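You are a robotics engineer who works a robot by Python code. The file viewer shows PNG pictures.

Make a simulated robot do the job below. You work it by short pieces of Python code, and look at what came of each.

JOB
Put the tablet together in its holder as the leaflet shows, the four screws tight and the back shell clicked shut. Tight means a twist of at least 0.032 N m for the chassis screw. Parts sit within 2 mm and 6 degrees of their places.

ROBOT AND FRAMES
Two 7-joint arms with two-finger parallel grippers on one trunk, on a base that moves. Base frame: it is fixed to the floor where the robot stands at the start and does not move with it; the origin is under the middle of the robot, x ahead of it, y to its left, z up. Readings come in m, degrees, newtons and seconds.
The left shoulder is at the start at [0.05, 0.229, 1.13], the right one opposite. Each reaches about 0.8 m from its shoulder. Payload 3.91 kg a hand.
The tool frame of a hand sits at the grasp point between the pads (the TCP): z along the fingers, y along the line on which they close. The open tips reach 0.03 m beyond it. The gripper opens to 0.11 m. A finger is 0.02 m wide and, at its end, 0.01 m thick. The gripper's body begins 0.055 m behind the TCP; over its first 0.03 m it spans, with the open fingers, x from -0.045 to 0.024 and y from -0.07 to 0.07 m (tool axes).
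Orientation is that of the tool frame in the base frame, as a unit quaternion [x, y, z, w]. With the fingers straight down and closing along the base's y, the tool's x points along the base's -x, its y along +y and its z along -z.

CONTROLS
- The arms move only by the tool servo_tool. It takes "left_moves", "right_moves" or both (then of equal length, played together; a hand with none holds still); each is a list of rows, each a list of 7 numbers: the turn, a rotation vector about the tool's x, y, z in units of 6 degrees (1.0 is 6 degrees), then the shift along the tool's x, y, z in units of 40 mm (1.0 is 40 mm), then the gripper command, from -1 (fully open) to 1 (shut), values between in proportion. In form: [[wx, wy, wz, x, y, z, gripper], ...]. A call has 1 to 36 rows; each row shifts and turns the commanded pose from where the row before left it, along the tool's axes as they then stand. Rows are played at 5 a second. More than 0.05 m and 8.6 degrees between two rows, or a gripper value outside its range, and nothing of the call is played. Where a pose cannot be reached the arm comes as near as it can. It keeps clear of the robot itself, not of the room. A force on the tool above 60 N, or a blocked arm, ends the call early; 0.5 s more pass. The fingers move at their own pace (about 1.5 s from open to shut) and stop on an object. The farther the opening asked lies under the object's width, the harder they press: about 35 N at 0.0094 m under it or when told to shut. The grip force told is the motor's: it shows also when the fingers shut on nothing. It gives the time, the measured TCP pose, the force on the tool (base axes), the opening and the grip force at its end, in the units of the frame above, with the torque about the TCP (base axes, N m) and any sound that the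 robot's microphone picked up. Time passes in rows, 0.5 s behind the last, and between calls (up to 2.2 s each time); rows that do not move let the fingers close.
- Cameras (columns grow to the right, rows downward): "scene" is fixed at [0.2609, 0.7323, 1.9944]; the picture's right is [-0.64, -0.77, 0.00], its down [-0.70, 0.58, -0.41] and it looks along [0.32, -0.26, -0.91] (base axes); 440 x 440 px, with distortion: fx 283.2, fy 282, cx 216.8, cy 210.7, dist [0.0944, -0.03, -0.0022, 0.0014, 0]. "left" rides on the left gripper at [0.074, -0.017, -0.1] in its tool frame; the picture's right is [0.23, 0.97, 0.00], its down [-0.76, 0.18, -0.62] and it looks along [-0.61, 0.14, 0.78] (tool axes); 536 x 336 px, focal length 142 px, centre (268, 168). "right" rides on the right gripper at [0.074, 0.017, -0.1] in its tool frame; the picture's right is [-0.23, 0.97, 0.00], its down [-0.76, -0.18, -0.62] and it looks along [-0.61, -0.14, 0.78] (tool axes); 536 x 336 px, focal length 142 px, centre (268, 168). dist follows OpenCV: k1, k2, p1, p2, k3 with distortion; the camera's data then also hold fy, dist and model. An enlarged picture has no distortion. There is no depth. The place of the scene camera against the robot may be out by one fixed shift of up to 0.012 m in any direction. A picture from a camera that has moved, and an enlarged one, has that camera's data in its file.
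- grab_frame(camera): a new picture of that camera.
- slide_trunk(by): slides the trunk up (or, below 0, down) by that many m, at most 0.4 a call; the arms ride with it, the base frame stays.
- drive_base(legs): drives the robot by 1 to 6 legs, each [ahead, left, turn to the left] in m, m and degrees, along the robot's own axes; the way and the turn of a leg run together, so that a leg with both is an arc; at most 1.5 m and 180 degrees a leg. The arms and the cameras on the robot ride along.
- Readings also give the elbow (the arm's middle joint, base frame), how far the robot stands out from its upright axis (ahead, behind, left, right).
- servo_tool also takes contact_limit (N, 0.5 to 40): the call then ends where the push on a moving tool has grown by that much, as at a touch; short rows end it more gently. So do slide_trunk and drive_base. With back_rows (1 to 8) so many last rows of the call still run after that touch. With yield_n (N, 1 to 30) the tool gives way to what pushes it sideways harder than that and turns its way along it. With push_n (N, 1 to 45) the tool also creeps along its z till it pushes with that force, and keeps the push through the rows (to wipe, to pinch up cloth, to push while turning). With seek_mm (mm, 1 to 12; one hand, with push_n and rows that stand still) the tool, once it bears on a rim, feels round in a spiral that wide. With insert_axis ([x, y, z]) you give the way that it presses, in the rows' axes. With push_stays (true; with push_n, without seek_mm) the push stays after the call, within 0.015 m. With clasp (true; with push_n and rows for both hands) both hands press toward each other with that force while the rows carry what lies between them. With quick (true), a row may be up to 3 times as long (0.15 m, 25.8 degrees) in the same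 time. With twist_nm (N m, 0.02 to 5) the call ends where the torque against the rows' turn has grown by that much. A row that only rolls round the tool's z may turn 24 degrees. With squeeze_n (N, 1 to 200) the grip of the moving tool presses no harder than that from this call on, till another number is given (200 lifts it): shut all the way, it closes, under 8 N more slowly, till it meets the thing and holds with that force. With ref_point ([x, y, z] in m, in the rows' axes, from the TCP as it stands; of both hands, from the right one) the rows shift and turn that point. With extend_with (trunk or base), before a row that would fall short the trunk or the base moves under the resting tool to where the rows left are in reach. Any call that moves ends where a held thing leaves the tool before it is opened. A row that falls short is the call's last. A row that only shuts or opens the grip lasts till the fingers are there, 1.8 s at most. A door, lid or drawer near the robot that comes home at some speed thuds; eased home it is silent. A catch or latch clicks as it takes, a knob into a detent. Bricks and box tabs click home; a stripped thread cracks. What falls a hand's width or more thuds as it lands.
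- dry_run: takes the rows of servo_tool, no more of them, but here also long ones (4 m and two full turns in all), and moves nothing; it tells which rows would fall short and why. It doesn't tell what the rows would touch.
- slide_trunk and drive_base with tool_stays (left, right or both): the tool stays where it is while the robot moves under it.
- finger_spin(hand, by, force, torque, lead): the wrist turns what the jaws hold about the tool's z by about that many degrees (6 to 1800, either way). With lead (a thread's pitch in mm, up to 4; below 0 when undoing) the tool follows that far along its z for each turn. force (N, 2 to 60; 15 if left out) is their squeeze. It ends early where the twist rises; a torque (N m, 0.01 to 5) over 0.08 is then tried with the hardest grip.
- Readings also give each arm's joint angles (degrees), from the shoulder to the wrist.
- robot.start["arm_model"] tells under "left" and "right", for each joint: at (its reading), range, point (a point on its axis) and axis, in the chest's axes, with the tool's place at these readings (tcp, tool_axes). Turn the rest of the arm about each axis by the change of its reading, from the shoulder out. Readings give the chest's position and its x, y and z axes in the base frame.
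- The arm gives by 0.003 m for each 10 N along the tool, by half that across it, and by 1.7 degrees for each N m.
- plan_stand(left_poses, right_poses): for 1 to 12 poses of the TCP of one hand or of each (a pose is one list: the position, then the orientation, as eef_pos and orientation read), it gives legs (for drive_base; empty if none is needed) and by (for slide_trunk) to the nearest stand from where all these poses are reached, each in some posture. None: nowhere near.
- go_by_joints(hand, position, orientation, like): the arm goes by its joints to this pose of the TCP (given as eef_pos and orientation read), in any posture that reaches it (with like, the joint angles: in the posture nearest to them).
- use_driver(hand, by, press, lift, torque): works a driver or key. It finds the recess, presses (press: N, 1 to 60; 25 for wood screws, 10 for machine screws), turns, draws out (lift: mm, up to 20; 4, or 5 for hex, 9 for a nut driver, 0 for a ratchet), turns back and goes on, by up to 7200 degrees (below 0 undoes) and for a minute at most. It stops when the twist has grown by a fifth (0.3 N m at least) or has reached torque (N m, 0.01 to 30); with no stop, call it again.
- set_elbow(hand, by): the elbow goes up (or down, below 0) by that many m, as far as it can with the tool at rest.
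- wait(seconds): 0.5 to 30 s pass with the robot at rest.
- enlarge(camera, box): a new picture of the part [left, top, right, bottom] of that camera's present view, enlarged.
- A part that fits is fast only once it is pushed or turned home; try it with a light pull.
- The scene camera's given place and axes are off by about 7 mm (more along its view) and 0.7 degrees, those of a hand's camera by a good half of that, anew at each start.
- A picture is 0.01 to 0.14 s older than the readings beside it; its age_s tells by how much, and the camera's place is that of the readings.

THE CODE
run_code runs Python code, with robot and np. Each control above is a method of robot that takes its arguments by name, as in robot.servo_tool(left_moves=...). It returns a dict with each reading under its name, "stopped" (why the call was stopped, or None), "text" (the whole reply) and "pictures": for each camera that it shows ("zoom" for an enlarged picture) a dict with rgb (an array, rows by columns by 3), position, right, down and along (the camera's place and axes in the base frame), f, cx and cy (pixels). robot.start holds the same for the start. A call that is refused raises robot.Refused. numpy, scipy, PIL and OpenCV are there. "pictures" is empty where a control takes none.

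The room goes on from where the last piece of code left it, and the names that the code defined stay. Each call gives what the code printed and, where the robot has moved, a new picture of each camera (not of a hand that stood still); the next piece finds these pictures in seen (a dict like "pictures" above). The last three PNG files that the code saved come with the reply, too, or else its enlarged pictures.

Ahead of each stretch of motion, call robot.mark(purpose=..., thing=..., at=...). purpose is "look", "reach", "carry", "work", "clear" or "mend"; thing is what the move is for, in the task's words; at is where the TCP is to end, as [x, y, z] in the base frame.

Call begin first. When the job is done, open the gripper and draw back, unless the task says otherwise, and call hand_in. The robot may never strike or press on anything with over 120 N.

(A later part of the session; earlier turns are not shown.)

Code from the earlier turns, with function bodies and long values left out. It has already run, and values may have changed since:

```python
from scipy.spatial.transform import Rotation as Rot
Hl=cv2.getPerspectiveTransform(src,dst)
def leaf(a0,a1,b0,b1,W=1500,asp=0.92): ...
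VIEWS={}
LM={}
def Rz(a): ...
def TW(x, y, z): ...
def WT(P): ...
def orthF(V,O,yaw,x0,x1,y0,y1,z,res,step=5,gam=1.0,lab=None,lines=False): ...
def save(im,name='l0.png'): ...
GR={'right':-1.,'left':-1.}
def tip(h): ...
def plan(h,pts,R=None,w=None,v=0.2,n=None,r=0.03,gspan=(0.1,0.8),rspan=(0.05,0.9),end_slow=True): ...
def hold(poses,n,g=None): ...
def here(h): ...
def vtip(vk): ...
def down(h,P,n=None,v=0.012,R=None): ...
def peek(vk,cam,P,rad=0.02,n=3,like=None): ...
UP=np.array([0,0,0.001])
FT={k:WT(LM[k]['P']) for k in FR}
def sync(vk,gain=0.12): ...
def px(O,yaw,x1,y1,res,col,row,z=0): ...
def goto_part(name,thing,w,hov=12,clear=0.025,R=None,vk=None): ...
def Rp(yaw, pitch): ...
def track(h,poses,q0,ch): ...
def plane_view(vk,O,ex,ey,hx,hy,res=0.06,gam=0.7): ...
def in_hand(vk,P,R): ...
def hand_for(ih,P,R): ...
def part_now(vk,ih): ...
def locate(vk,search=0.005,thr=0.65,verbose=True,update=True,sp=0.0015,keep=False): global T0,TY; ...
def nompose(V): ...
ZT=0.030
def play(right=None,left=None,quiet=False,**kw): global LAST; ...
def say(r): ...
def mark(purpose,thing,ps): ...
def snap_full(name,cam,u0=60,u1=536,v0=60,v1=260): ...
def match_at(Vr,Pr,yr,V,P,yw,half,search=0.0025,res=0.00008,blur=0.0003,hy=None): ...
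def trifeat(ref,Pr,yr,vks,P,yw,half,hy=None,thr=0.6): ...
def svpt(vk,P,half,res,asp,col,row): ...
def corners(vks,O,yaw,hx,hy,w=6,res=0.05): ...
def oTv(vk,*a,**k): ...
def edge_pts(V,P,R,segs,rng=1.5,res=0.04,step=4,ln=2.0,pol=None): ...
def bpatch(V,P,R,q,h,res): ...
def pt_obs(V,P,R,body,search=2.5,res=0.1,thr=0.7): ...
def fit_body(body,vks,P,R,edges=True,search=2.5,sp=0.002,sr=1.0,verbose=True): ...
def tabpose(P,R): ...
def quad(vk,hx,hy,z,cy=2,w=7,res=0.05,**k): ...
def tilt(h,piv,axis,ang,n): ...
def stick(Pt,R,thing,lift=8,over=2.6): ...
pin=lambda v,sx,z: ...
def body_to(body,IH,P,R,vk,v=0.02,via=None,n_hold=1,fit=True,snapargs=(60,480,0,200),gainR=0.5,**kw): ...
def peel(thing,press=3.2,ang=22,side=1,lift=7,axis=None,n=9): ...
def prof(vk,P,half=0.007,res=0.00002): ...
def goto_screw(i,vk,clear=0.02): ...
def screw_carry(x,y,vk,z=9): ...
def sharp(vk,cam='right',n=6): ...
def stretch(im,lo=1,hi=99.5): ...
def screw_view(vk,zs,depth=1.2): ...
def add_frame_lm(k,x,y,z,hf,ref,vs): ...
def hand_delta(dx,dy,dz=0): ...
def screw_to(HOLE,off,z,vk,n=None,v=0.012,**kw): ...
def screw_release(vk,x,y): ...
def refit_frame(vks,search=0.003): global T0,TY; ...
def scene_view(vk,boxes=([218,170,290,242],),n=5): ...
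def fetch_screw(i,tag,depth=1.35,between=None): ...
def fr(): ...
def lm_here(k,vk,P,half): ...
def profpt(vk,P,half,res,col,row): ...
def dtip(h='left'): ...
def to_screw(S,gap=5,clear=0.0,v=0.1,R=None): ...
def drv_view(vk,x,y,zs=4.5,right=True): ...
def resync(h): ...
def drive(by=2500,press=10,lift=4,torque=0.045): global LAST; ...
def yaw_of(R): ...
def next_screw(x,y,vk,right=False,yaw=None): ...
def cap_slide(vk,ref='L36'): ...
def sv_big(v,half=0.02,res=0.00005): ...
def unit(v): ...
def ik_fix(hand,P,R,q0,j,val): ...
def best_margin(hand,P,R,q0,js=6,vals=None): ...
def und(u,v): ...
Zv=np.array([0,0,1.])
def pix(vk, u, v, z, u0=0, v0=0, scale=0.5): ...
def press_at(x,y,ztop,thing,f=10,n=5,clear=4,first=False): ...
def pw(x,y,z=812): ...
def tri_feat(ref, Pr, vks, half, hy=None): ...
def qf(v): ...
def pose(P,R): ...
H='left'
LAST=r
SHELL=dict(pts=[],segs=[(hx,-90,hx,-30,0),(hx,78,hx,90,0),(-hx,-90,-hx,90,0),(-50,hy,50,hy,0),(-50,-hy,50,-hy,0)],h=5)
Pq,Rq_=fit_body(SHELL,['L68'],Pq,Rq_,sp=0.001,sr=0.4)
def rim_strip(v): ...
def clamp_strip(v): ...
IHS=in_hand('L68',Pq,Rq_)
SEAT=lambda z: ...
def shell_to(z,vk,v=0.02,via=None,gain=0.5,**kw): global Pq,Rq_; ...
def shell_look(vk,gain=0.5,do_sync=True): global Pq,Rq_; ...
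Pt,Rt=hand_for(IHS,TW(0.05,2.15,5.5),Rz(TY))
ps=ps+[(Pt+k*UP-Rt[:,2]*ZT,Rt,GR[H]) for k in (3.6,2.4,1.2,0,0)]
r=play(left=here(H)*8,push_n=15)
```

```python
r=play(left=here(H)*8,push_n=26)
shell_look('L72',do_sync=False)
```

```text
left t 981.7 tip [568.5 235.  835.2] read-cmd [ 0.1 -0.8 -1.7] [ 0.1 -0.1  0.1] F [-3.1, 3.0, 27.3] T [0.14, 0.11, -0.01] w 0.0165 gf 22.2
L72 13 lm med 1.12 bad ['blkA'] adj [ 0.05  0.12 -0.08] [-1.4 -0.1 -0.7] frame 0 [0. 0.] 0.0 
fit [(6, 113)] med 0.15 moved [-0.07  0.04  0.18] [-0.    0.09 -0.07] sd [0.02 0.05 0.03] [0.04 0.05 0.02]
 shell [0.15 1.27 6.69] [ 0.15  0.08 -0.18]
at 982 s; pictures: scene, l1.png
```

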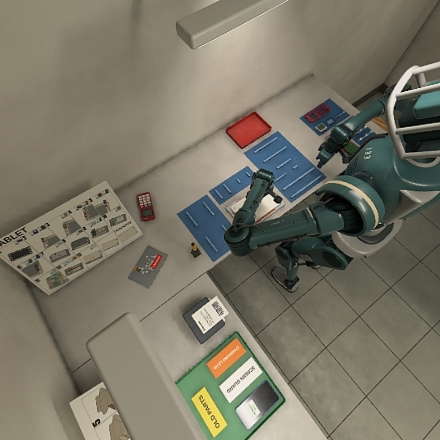

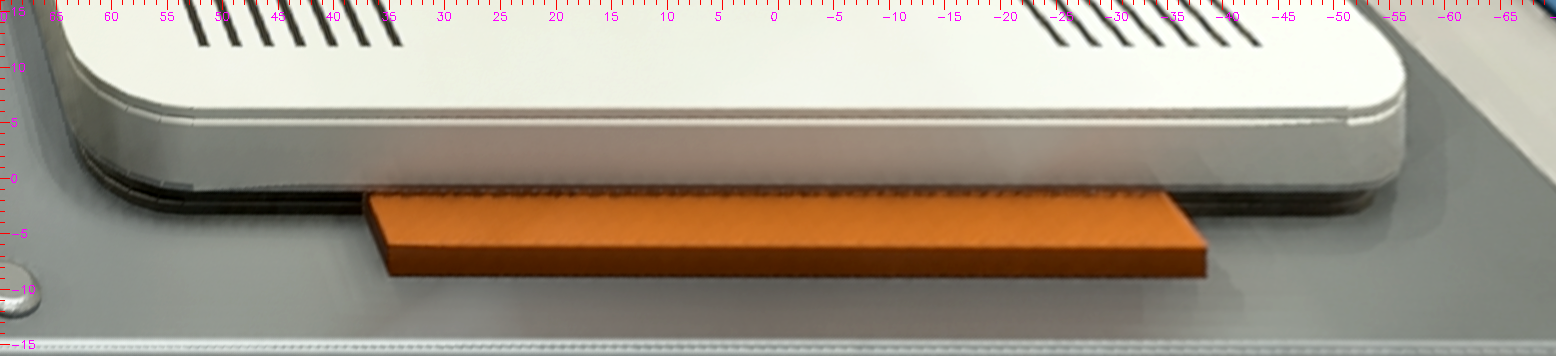

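```python
print(LAST['text'][-400:])
r=play(left=here(H)*6,push_n=1)
shell_look('L73',do_sync=False)
```

```text
2.5, -88.6, 130.6, -125.0, 89.8, -96.6]
right_elbow: [0.4862, -0.4199, 1.0863]
left joints allow a turn about the tool's z of: [240.0, -150.0]
trunk travel left (down, up): [-0.449, 0.054]
robot x, y, heading: [0.2378, -0.0002, -0.1]
stands out: [0.374, 0.295, 0.548, 0.483]
chest position: [0.2375, 0.0015, 1.2292]
chest axes: [[1.0, -0.0022, 0.0017], [0.0022, 1.0, 0.0008], [-0.0017, -0.0008, 1.0]]
left t 983.1 tip [568.5 235.  835.2] read-cmd [ 0.1 -0.5 -1.5] [ 0.  -0.1  0.1] F [-0.1, -0.1, 1.7] T [-0.02, -0.02, -0.01] w 0.0165 gf 22.2
L73 13 lm med 1.03 bad ['blkA'] adj [ 0.02  0.08 -0.08] [-1.4 -0.1 -0.8] frame 0 [0. 0.] 0.0 
fit [(6, 113)] med 0.17 moved [-0.07  0.03  0.11] [ 0.18 -0.02 -0.06] sd [0.02 0.05 0.03] [0.04 0.05 0.02]
 shell [0.02 1.4  6.86] [ 0.14  0.09 -0.12]
at 983 s; pictures: scene, l1.png
```

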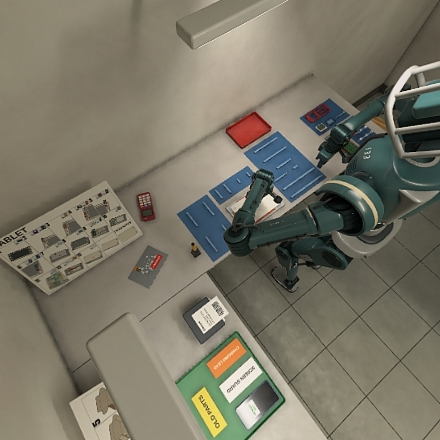

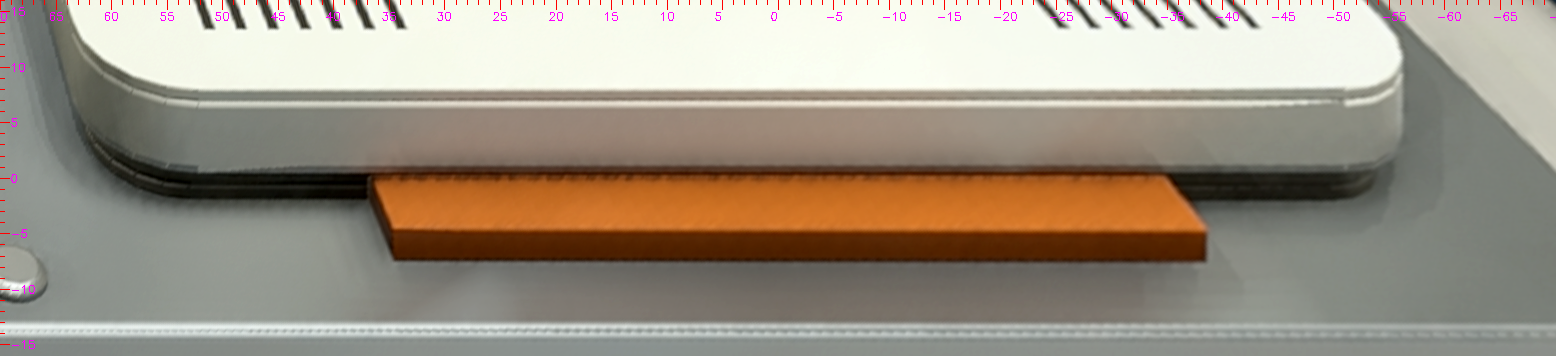

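```python
def side_look(vk):
    snap_full(vk,'right',230,536,0,200); locate(vk,update=False)
    peek('Rx','right',TW(0,-90,4),0.07,like=vk,n=4); VIEWS[vk+'s']=VIEWS['Rx']
    return stretch(plane_view('Rx',TW(0,-99.65,0),Zv,-Rz(TY)[:,0],10,70,0.09))
i0=side_look('R103')
sync('L73',0.0)
ps=hold(down(H,tip(H)+2.4*UP,n=2),4); r=play(left=ps)
shell_look('L74',do_sync=False)
i1=side_look('R104'); save(np.vstack([i0,i1]),'l1.png')
```

```text
R103 9 lm med 0.87 bad [] adj [ 0.05 -0.08  0.03] [-1.4 -0.6 -0.6] frame 0 [0. 0.] 0.0 
sync left [ 0.31 -0.13 -1.22] [-0.02 -0.    0.03]
left t 984.4 tip [568.8 234.8 836.4] read-cmd [-0.6  0.3 -2.1] [ 0.  -0.1  0.1] F [0.5, 0.3, 0.6] T [0.03, 0.0, -0.01] w 0.0165 gf 22.3
L74 13 lm med 1.06 bad ['blkA'] adj [-0.03  0.07 -0.11] [-0.9 -1.4 -0.6] frame 0 [0. 0.] 0.0 
fit [(6, 113)] med 0.18 moved [-0.06  0.03  0.11] [ 0.18 -0.03 -0.05] sd [0.02 0.05 0.03] [0.04 0.05 0.02]
 shell [0.03 1.44 8.1 ] [ 0.13  0.1  -0.13]
R104 9 lm med 0.92 bad [] adj [ 0.05 -0.09  0.03] [-1.4 -0.6 -0.7] frame 0 [0. 0.] 0.0
at 984 s; pictures: scene, l1.png
```

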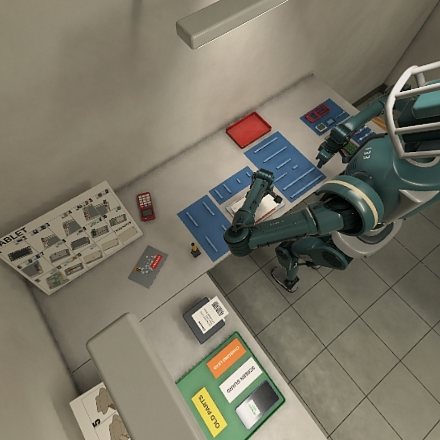

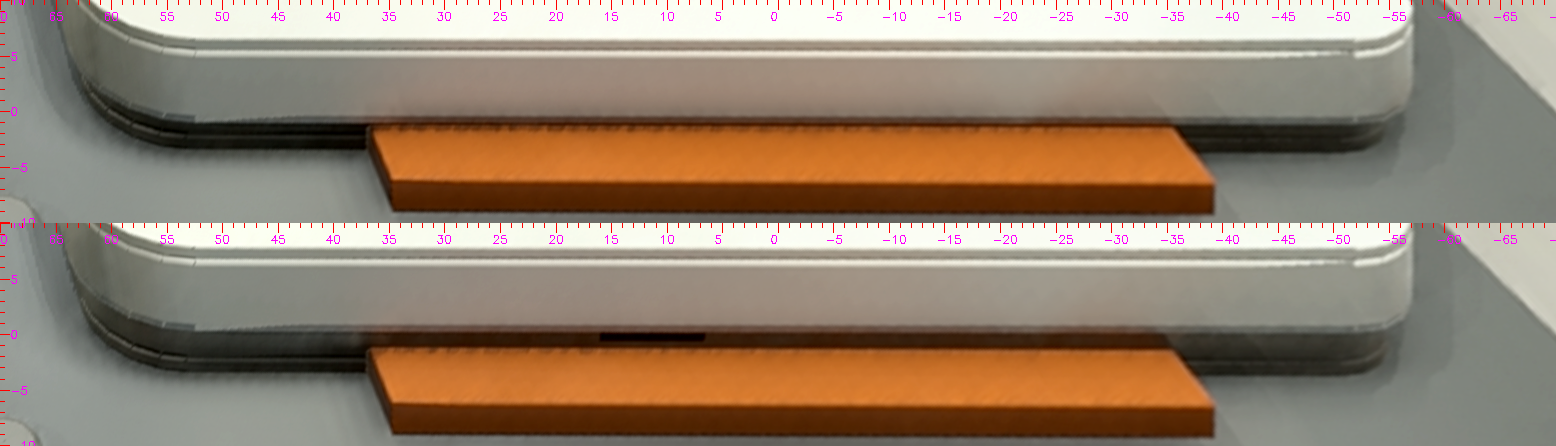

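```python
ims=[]
for v,z in (('L69',11.2),('L70',8.06),('L72',6.7),('L74',8.1)):
    VIEWS[v]['T']=(T0.copy(),TY); ims.append(stretch(oTv(v,36,52,83,99,z,0.045,step=2)))
ims2=[stretch(oTv(v,36,52,83,99,5.0,0.045,step=2)) for v in ('L56','L47','R97','R100')]
save(np.vstack([np.hstack(ims),np.hstack(ims2)]))
vs=['L47','L48','L49','L50','L51','L52','L53','L56','L61','L62','R89','R90','R91','R97','R100','L36']
for nm,x,y,z,hf in (('lens',44,91.3,5.0,0.003),('purple',27,90,2.3,0.003),('card',5,90,2.3,0.006),('orange',-23,90,2.4,0.005),('jack',-44,90,2.8,0.003)):
    P,e,v=trifeat('L56',TW(x,y,z),TY,vs,TW(x,y,z),TY,hf); print(nm,WT(P).round(2),e,len(v))
save(np.vstack([stretch(plane_view(v,TW(0,91,0),Zv,-Rz(TY)[:,0],12,64,0.085)) for v in ('R100','L62','L36')]),'l1.png')
```

```text
lens [44.56 91.16  4.35] [0.42, 0.44, 0.28, 0.25, 0.48, 0.45, 0.5, 0.42, 0.3, 0.33, 0.17, 0.25, 0.21, 0.14, 0.72] 15
purple [27.26 89.8   2.6 ] [0.45, 0.47, 0.3, 0.32, 0.36, 0.55, 0.57, 0.34, 0.39, 0.4, 0.21, 0.29, 0.23, 0.16, 0.31, 0.71] 16
card [ 5.13 89.91  2.63] [0.46, 0.47, 0.28, 0.41, 0.43, 0.58, 0.62, 0.21, 0.45, 0.39, 0.25, 0.34, 0.28, 0.19, 0.39, 0.79] 16
orange [-22.82  89.76   3.03] [0.48, 0.51, 0.32, 0.4, 0.44, 0.44, 0.48, 0.28, 0.54, 0.25, 0.3, 0.25, 0.17, 0.63, 0.63] 15
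jack [-43.62  90.02   3.43] [0.54, 0.51, 0.44, 0.47, 0.49, 0.32, 0.36, 0.32, 0.52, 0.5, 0.27, 0.31, 0.27, 0.24, 0.65, 0.59] 16
at 984 s; pictures: l0.png, l1.png
```

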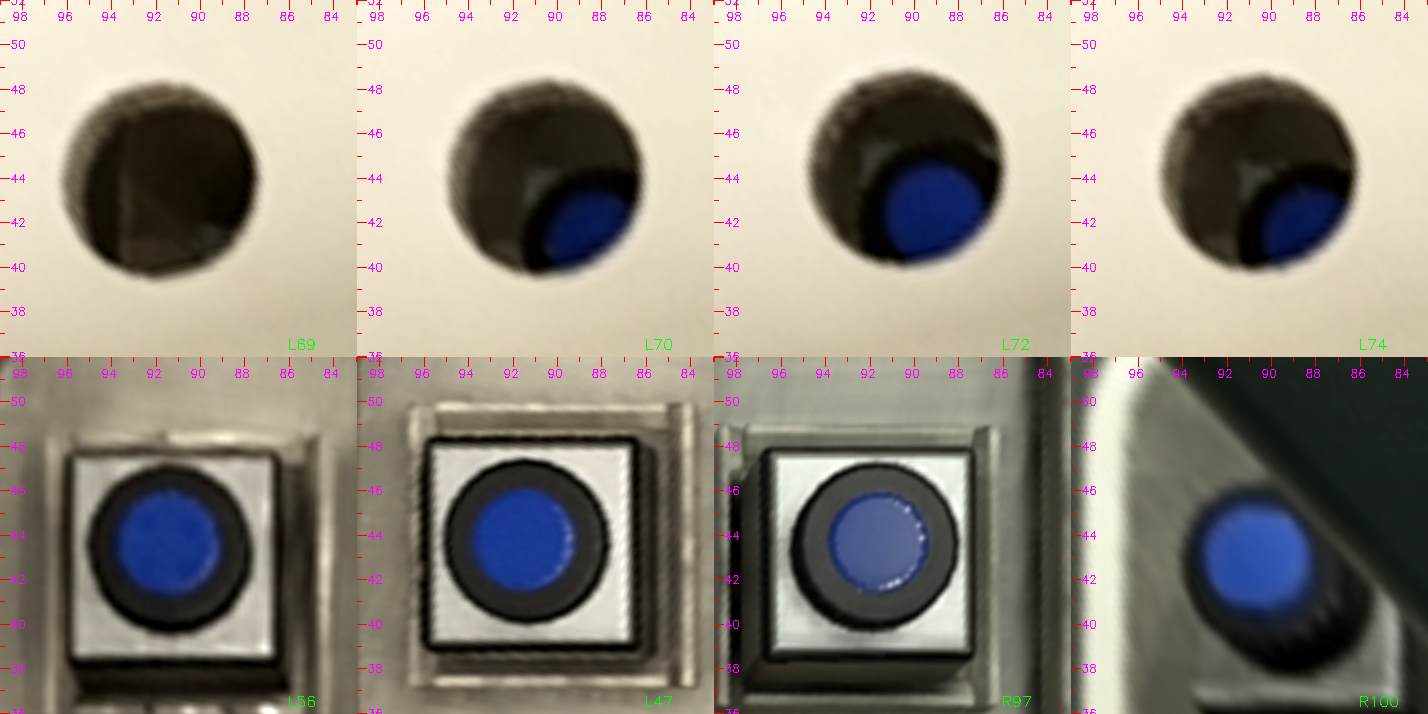

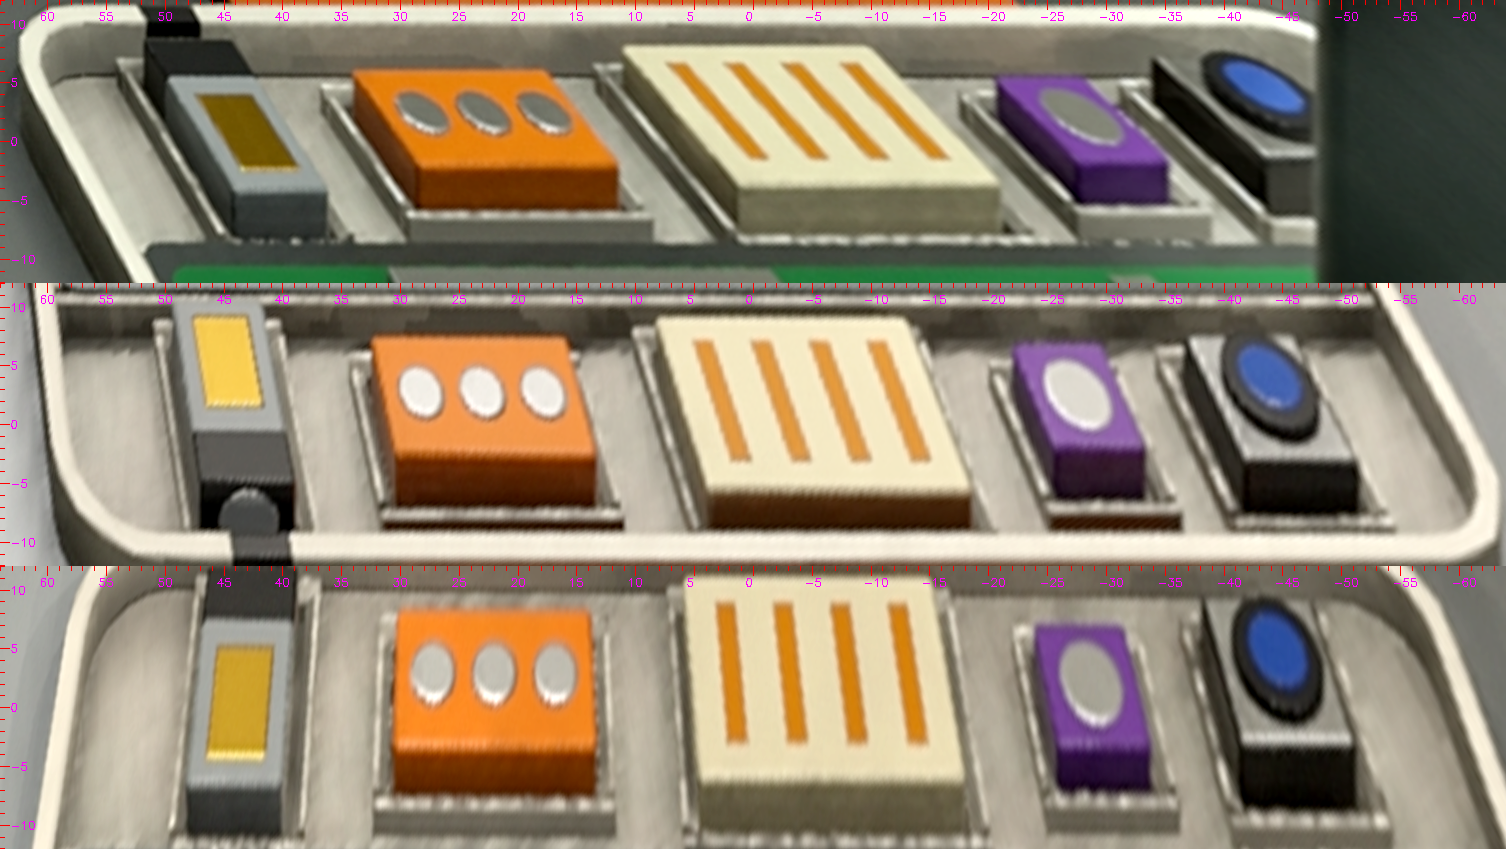

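```python
print(Hl)
save(leaf(0,1,0,1,1500,0.55))
```

```text
[[ 0.0653884   0.02649499 -0.74777166]
 [-0.04502931  0.06472498  0.13779517]
 [ 0.02160871  0.05568946  1.        ]]
at 984 s; pictures: l0.png
```

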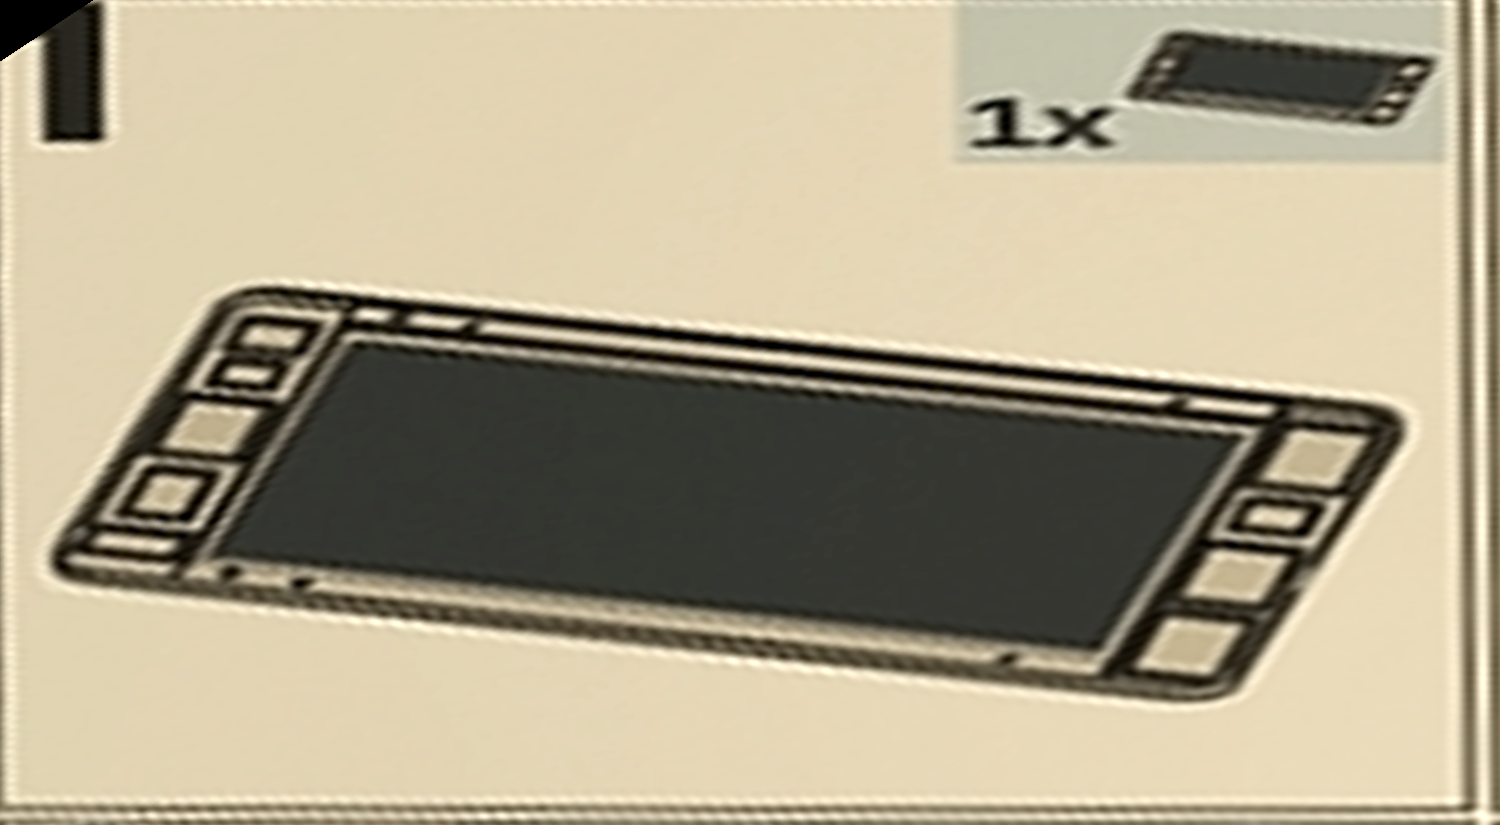

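```python
save(leaf(-0.1,5.1,-0.5,3.1,1600,0.92))
save(leaf(0,3.1,2,3.05,1600,0.92),'l1.png')
```

```text
at 984 s; pictures: l0.png, l1.png
```

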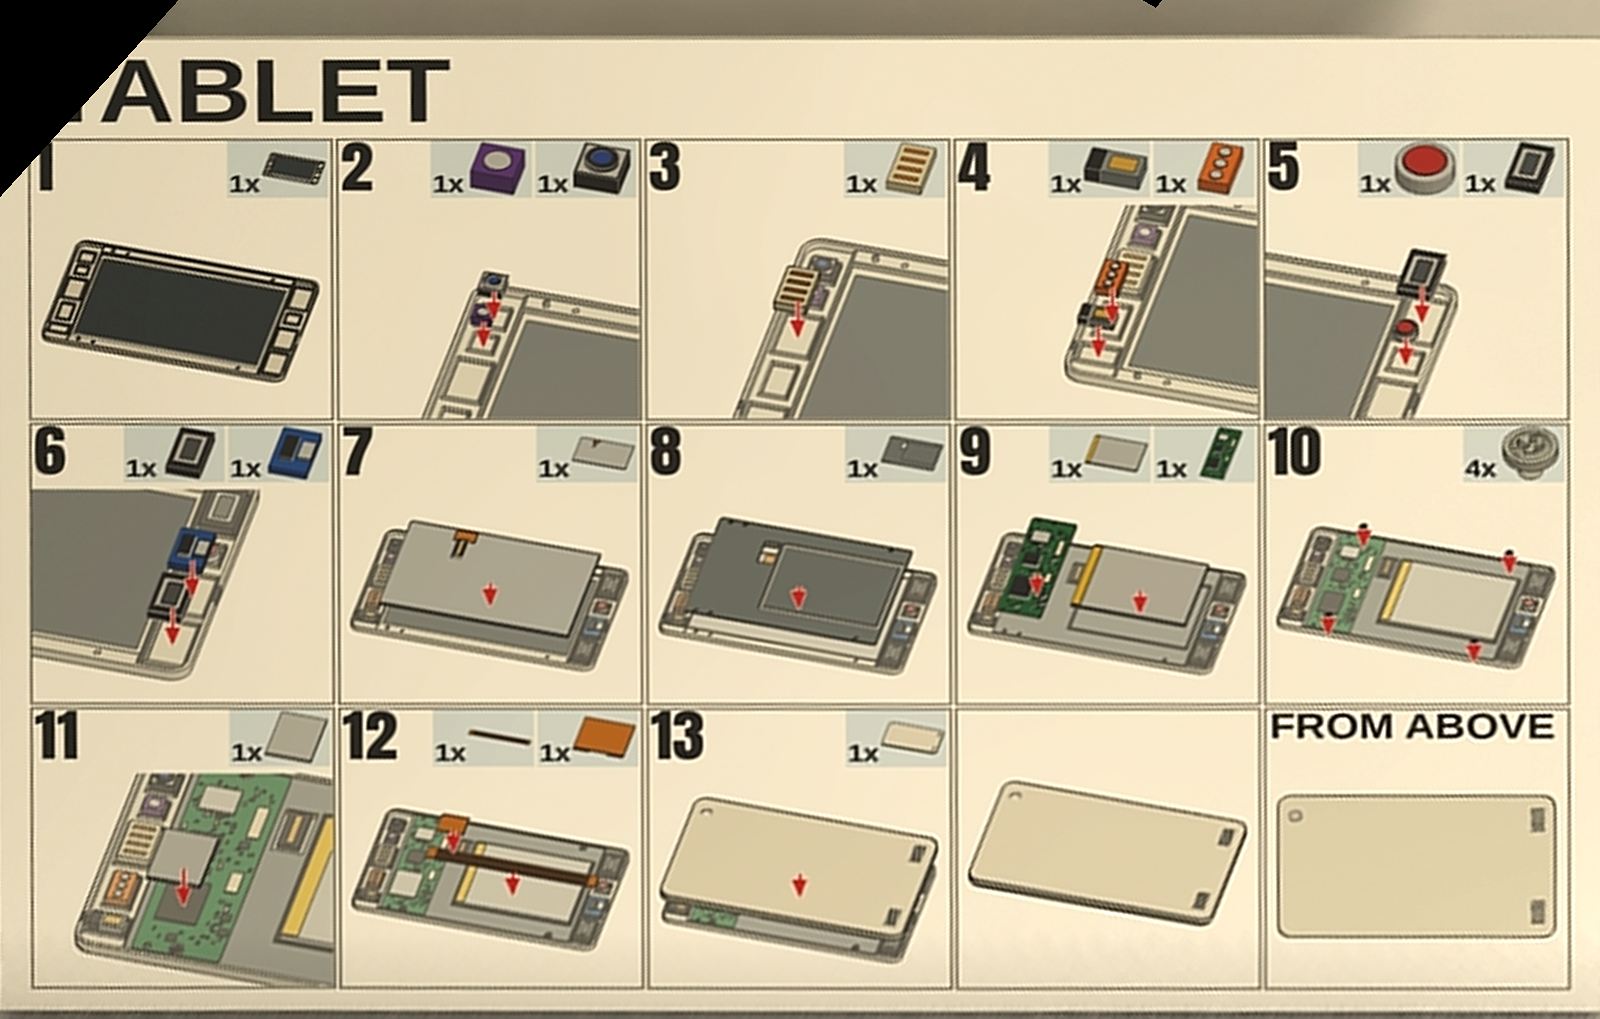

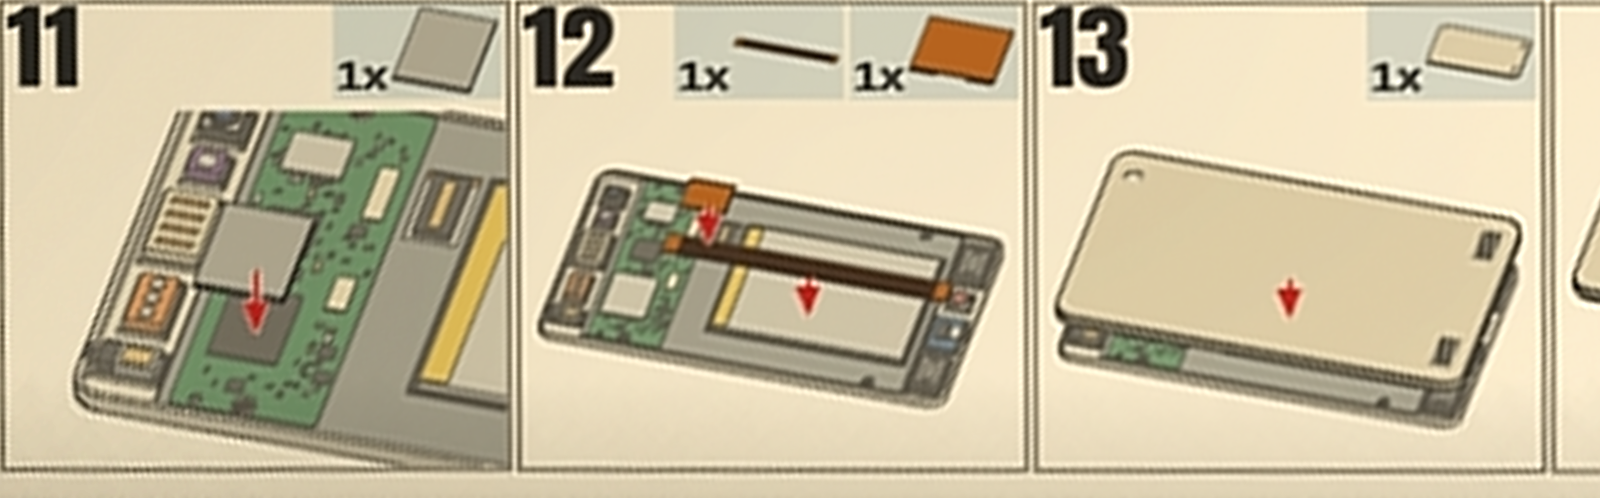

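```python
sync('L74',0.2); IHS=in_hand('L74',Pq,Rq_)
ps=hold(plan(H,[tip(H)+11*UP],v=0.03),1); mark('mend','back shell (step 13)',ps); r=play(left=ps)
shell_look('L75',0.2)
i1=side_look('R105'); VIEWS['R105']['T']=(T0.copy(),TY); VIEWS['R105s']['T']=(T0.copy(),TY); VIEWS['R102']['T']=(T0.copy(),TY)
def rim2(v):
    a=[oTv(v,x-3,x+3,y-3,y+3,1.72,0.03,step=1) for x,y in ((-59.2,-70),(-59.2,-86),(-40,-97.1),(-15,-97.1),(-6,-97.1),(40,-97.1),(59.2,-86))]
    return stretch(np.hstack(a))
save(np.vstack([rim2('R101'),rim2('R102'),rim2('R105'),rim2('R105s')]))
save(stretch(plane_view('Rx',TW(0,-99.65,0),Zv,-Rz(TY)[:,0],22,70,0.09)),'l1.png')
```

```text
sync left [ 0.01  0.05 -1.16] [-0.03  0.01  0.02]
left t 985.5 tip [568.8 234.9 846.3] read-cmd [-0.3  0.5 -1.2] [ 0.  -0.   0.1] F [0.4, 0.6, -1.4] T [-0.01, 0.0, 0.0] w 0.0165 gf 22.4
L75 14 lm med 1.22 bad [] adj [-0.11  0.   -0.09] [ 0.   1.1 -0.1] frame 0 [0. 0.] 0.0 
sync left [-0.38 -0.08 -0.08] [-0.08 -0.04  0.04]
fit [(6, 113)] med 0.2 moved [ 0.04 -0.02 -0.07] [-0.16  0.09  0.03] sd [0.02 0.05 0.03] [0.04 0.05 0.02]
 shell [-0.3   1.31 18.95] [-0.09  0.13 -0.07]
R105 10 lm med 1.01 bad [] adj [ 0.06 -0.07  0.03] [-1.3 -0.6 -0.6] frame 1 [-0.38 -0.23] -0.12
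at 986 s; pictures: scene, left, l0.png, l1.png
```

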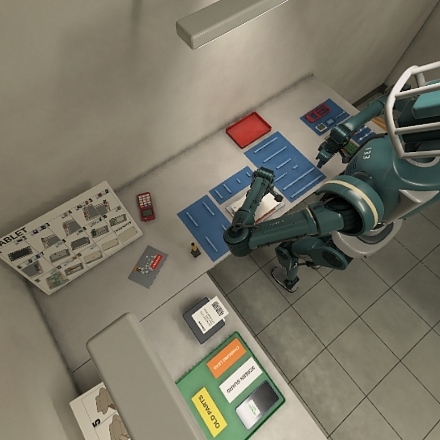

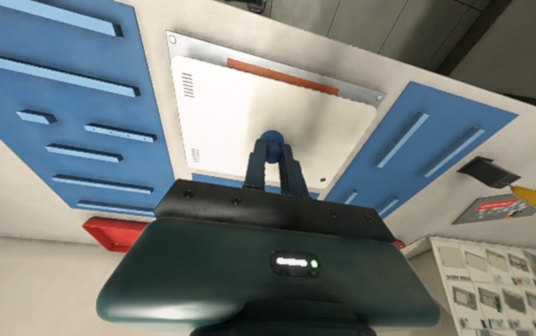

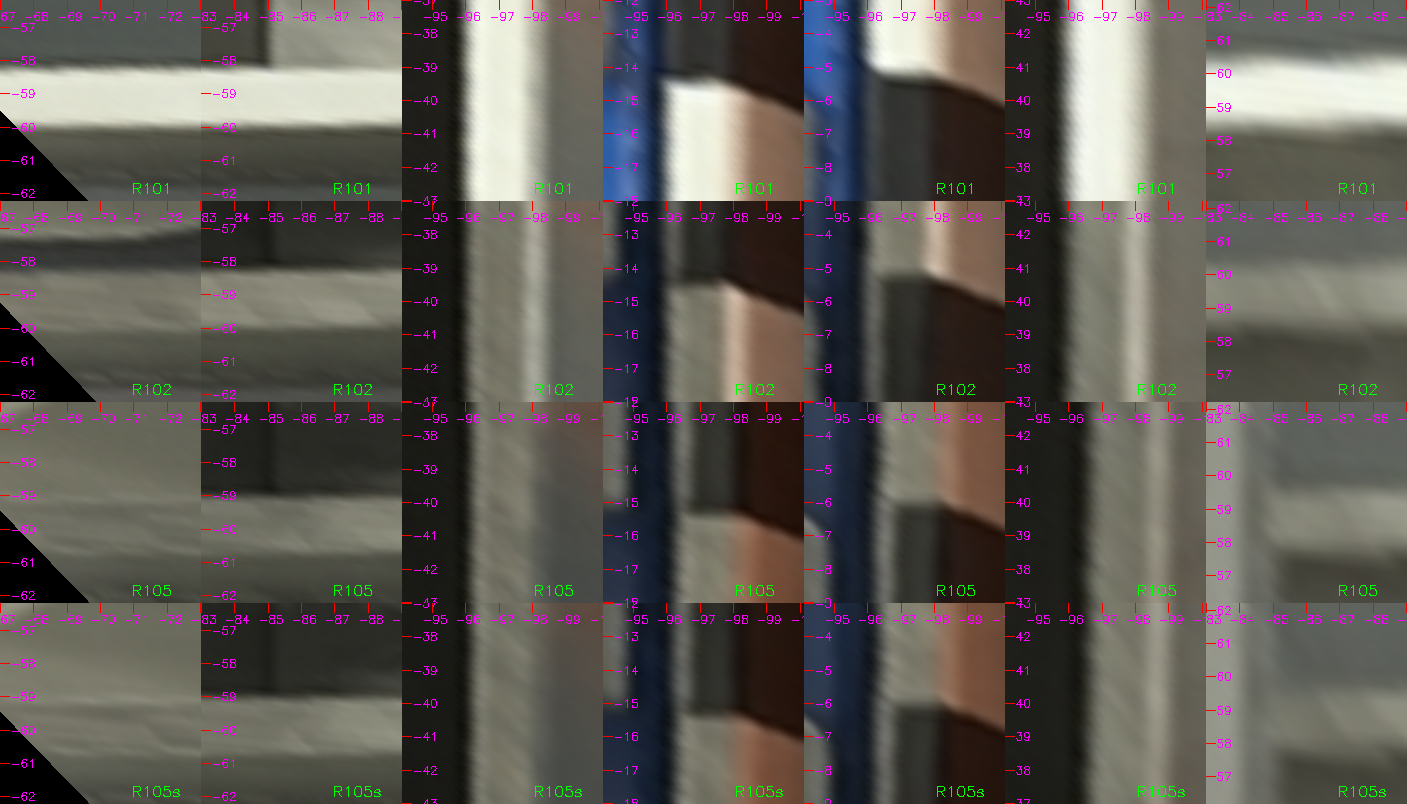

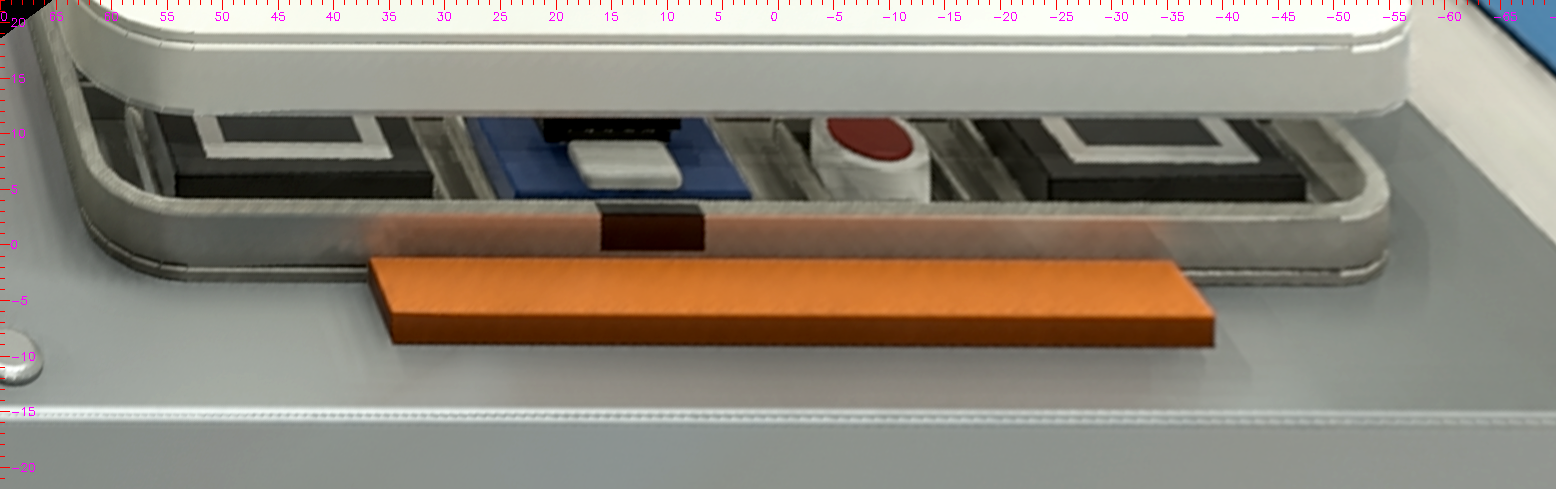

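```python
T0=TW(-0.3,-0.33,0); TY=TY-0.32
for k in FT: LM[k]['P']=TW(*FT[k])
IHS=in_hand('L75',Pq,Rq_)
mark('mend','back shell (step 13)',here(H))
r=shell_to(10.3,'L76',gain=0.5)
```

```text
left t 986.6 tip [568.5 235.2 837.5] read-cmd [-0.9 -1.   0.6] [0.  0.2 0.3] F [-0.7, -1.1, -0.8] T [-0.04, 0.01, 0.02] w 0.0165 gf 22.7
L76 14 lm med 1.28 bad [] adj [-0.04  0.03 -0.22] [-1.1 -0.5 -0.6] frame 0 [0. 0.] 0.0 
sync left [ 0.16 -0.26 -0.4 ] [-0.08  0.15  0.24]
fit [(6, 113)] med 0.18 moved [-0.03  0.01  0.06] [0.06 0.01 0.02] sd [0.02 0.05 0.03] [0.04 0.05 0.02]
 shell [0.16 1.78 9.97] [-0.03  0.16  0.26]
at 987 s; pictures: scene, left, l1.png
```

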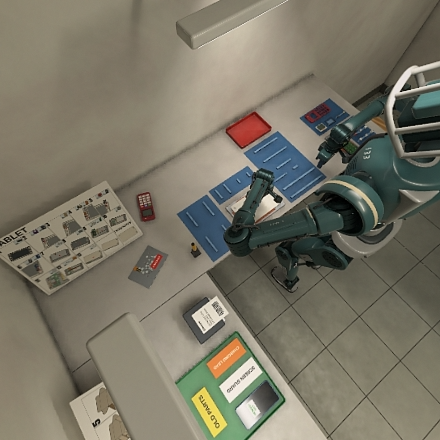

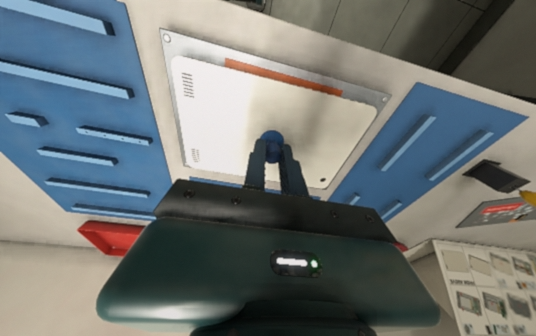

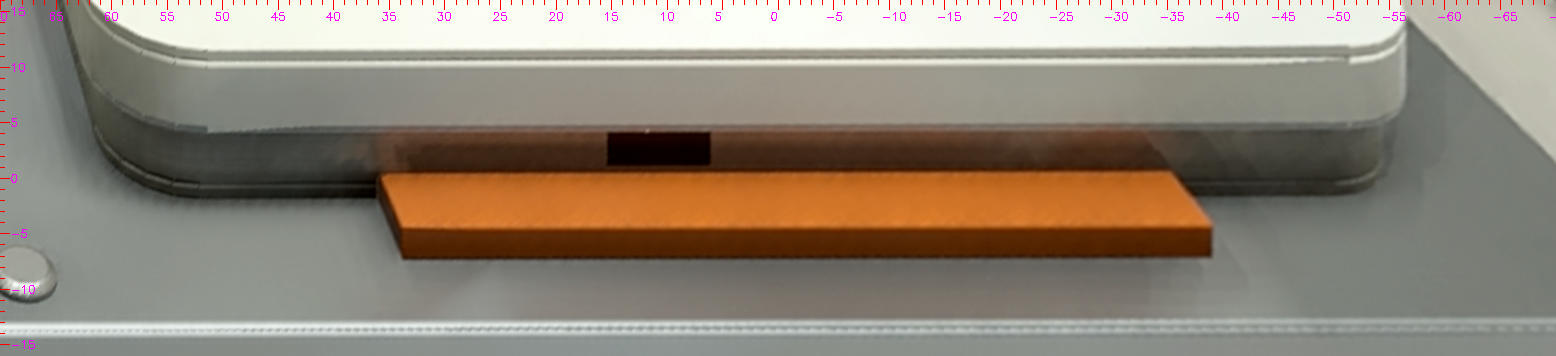

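```python
IHS=in_hand('L76',Pq,Rq_)
Pt,Rt=hand_for(IHS,TW(0.05,2.0,8.3),Rz(TY-0.06))
ps=[(Pt+k*UP-Rt[:,2]*ZT,Rt,GR[H]) for k in (1.7,1.7,0.9,0,0,0)]
r=play(left=ps)
shell_look('L77',0.1)
i1=side_look('R106'); save(i1,'l1.png')
```

```text
left t 987.9 tip [568.5 235.2 835.5] read-cmd [-1.1 -0.1  0.1] [ 0.1  0.2 -0.2] F [0.4, -0.8, -0.6] T [0.01, 0.0, -0.03] w 0.0165 gf 22.2
L77 14 lm med 0.93 bad ['blkA'] adj [-0.02  0.01 -0.06] [-0.6 -0.1  0.7] frame 0 [0. 0.] 0.0 
sync left [-0.16  0.16  0.54] [ 0.01  0.23 -0.2 ]
fit [(6, 113)] med 0.19 moved [-0.01  0.01  0.03] [-0.04 -0.04  0.01] sd [0.02 0.05 0.03] [0.04 0.05 0.02]
 shell [-0.19  2.17  8.87] [-0.04  0.19 -0.25]
R106 9 lm med 0.88 bad [] adj [ 0.05 -0.08  0.03] [-1.3 -0.6 -0.6] frame 0 [0. 0.] 0.0
at 988 s; pictures: scene, l1.png
```

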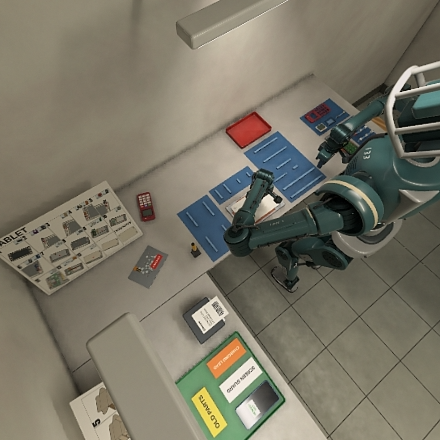

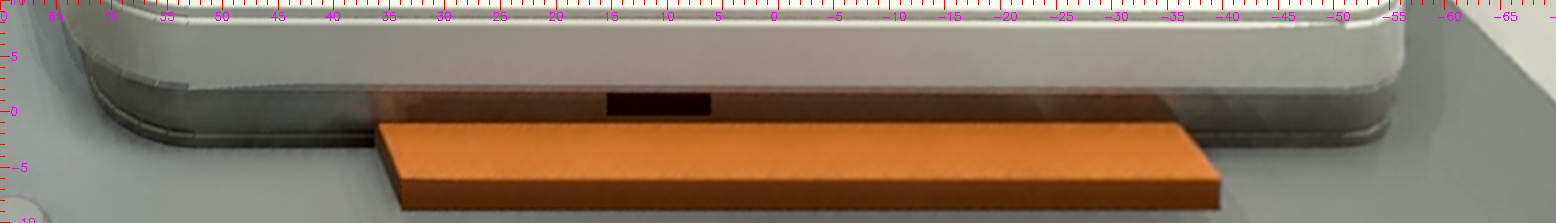

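```python
IHS=in_hand('L77',Pq,Rq_)
Pt,Rt=hand_for(IHS,TW(0.0,2.05,5.6),Rz(TY-0.04))
ps=[(Pt+k*UP-Rt[:,2]*ZT,Rt,GR[H]) for k in (2.7,2.1,1.5,1.0,0.5,0,0,0,0)]
mark('work','back shell (step 13)',ps); r=play(left=ps)
shell_look('L78',do_sync=False)
i1=side_look('R107'); save(i1,'l1.png')
```

```text
left t 989.8 tip [568.4 235.2 832.7] read-cmd [-0.7 -1.  -0. ] [ 0.   0.1 -0.1] F [-0.8, 0.6, 3.1] T [0.03, 0.01, 0.03] w 0.0165 gf 22.2
L78 13 lm med 1.08 bad ['blkA'] adj [ 0.02  0.06 -0.07] [ 0.  -0.5 -0.1] frame 0 [0. 0.] 0.0 
fit [(6, 113)] med 0.16 moved [-0.01 -0.   -0.02] [ 0.1  -0.1   0.08] sd [0.02 0.05 0.03] [0.04 0.05 0.02]
 shell [0.09 2.1  6.85] [ 0.14  0.09 -0.12]
R107 9 lm med 0.89 bad [] adj [ 0.05 -0.09  0.03] [-1.4 -0.6 -0.7] frame 0 [0. 0.] 0.0
at 990 s; pictures: scene, l1.png
```

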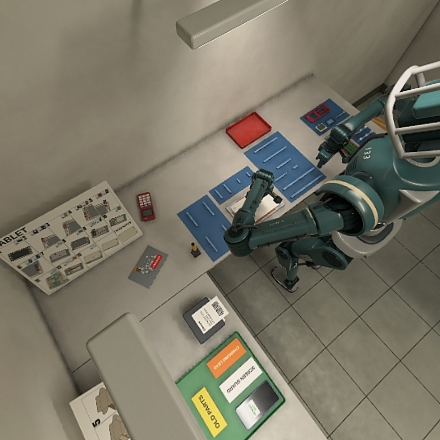

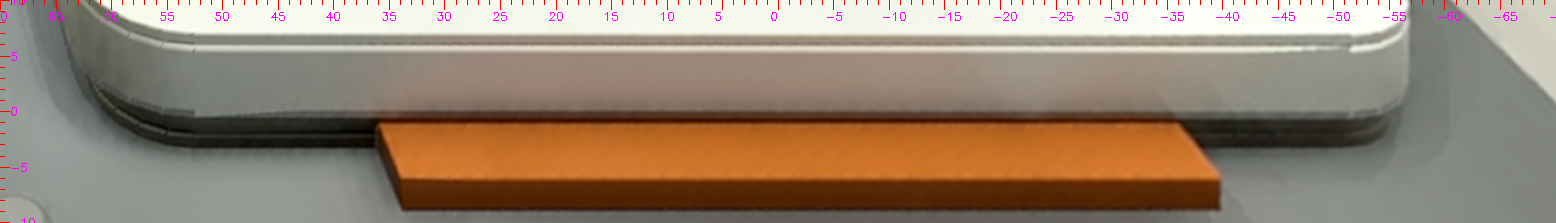

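```python
r=play(left=here(H)*10,push_n=40,squeeze_n=200)
shell_look('L79',do_sync=False)
i1=side_look('R108'); save(i1,'l1.png')
```

```text
left t 992.1 tip [568.4 235.2 832.7] read-cmd [ 0.5 -1.5 -3.5] [ 0.2 -0.7 -0.2] F [-1.2, 3.6, 36.0] T [0.13, 0.01, -0.01] w 0.0169 gf 23.5
L79 13 lm med 0.86 bad ['mM4', 'blkA'] adj [-0.04  0.12 -0.05] [-1.3 -0.3 -1. ] frame 0 [0. 0.] 0.0 
fit [(5, 84)] med 0.22 moved [-2.34  0.37  3.33] [-0.44  0.56  0.19] sd [0.03 0.07 0.19] [0.13 0.08 0.02]
 shell [0.49 1.77 5.89] [-0.26  0.02 -0.15]
R108 9 lm med 0.91 bad [] adj [ 0.12 -0.15 -0.08] [-0.8 -0.3 -1.5] frame 0 [0. 0.] 0.0
at 992 s; pictures: scene, left, l1.png
```

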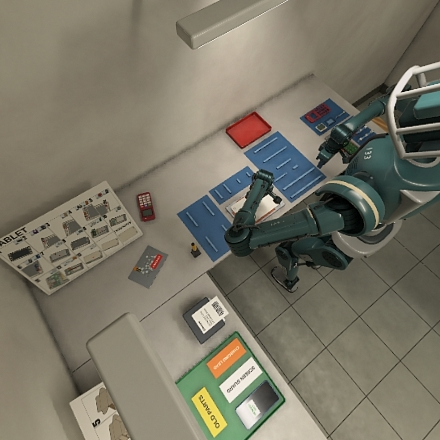

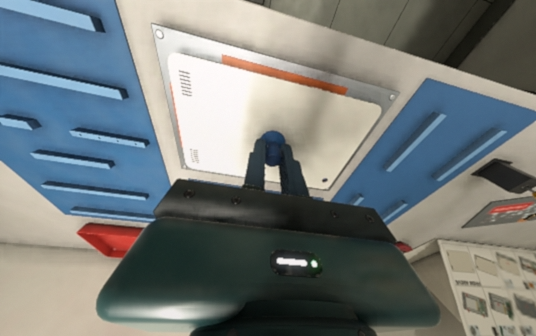

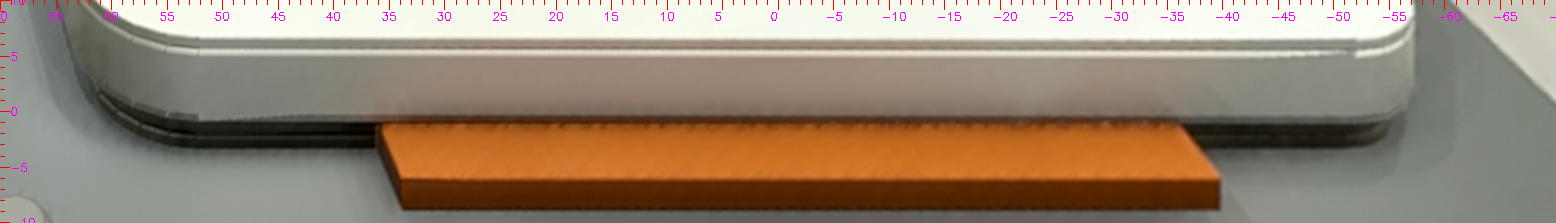

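```python
r=play(left=here(H)*6,push_n=2)
snap_full('L80',H,0,536,0,200); locate('L80',update=False); sync('L80',0.3)
Pq,Rq_=fit_body(SHELL,['L80'],SEAT(6.8),Rz(TY),sp=0.001,sr=0.5); print(' shell',*tabpose(Pq,Rq_)); IHS=in_hand('L80',Pq,Rq_); print(IHS[0]*1000,np.degrees(Rot.from_matrix(np.diag([-1.,1,-1])@IHS[1]).as_rotvec()))
P2,R2=fit_body(SHELL,['L79'],SEAT(6.7),Rz(TY),sp=0.001,sr=0.5); print(' shell at 36 N',*tabpose(P2,R2))
T1,Y1=VIEWS['R100']['T']
def TW1(x,y,z): return T1+Rz(Y1)@np.array([x,y,z])/1000
def WT1(P): return (P-T1)@Rz(Y1)*1000
SF=dict(pts=[],segs=[(10,-10,10,10,0),(-10,-10,-10,10,0),(-9,11,9,11,0),(-9,-11,9,-11,0)])
for vs in (['R94','R95','R96','L62'],['R94','R95','R96']):
    P_,R_=fit_body(SF,vs,TW1(27.5,40.7,4.5),Rz(Y1),sp=0.002,sr=3); print('short flex',WT1(P_).round(2),np.degrees(Rot.from_matrix(Rz(Y1).T@R_).as_rotvec()).round(2))
ims=[stretch(orthF(VIEWS[v],T1,Y1,14,41,26,55,4.45,0.07,lab=v)) for v in ('R94','R96','R97','L62')]
ims2=[stretch(orthF(VIEWS[v],T1,Y1,-23,4,26,55,4.8,0.07,lab=v)) for v in ('R100','R96','R98','L62')]
save(np.vstack([np.hstack(ims),np.hstack(ims2)]))
```

```text
left t 993.4 tip [568.4 235.2 832.7] read-cmd [ 2.  -1.1 -3.5] [-0.2 -0.3 -0.1] F [3.0, -1.9, 1.9] T [-0.06, -0.19, 0.01] w 0.0166 gf 22.1
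L80 13 lm med 0.9 bad ['mM4', 'blkA'] adj [ 0.02  0.06 -0.05] [-0.  -1.1 -0.3] frame 0 [0. 0.] 0.0 
sync left [ 1.93 -0.46 -2.9 ] [-0.16 -0.34 -0.21]
fit [(6, 113)] med 0.17 moved [-0.27 -0.15  0.04] [ 0.13  0.09 -0.02] sd [0.01 0.05 0.03] [0.04 0.05 0.02]
 shell [-0.21  1.89  6.84] [ 0.13  0.1  -0.02]
[ 2.49146725 -0.57820869 11.87493102] [0.28806232 0.59433439 0.4177685 ]
fit [(6, 113)] med 0.17 moved [ 0.37 -0.24 -0.04] [ 0.15  0.09 -0.13] sd [0.01 0.05 0.03] [0.04 0.05 0.02]
 shell at 36 N [0.43 1.83 6.66] [ 0.15  0.1  -0.13]
fit [(0, 18), (0, 18), (0, 18), (0, 18)] med 0.66 moved [-0.19 -0.32  0.52] [-3.02  0.02 -0.68] sd [0.02 0.03 0.08] [0.43 0.52 0.15]
short flex [27.33 40.37  5.02] [-3.02 -0.14 -0.68]
fit [(0, 18), (0, 18), (0, 18)] med 0.34 moved [-0.46 -0.15  2.85] [-0.14  4.94 -0.49] sd [0.04 0.03 0.3 ] [0.88 0.65 0.15]
short flex [27.05 40.52  7.35] [-0.41  4.93 -0.49]
at 993 s; pictures: scene, l0.png
```

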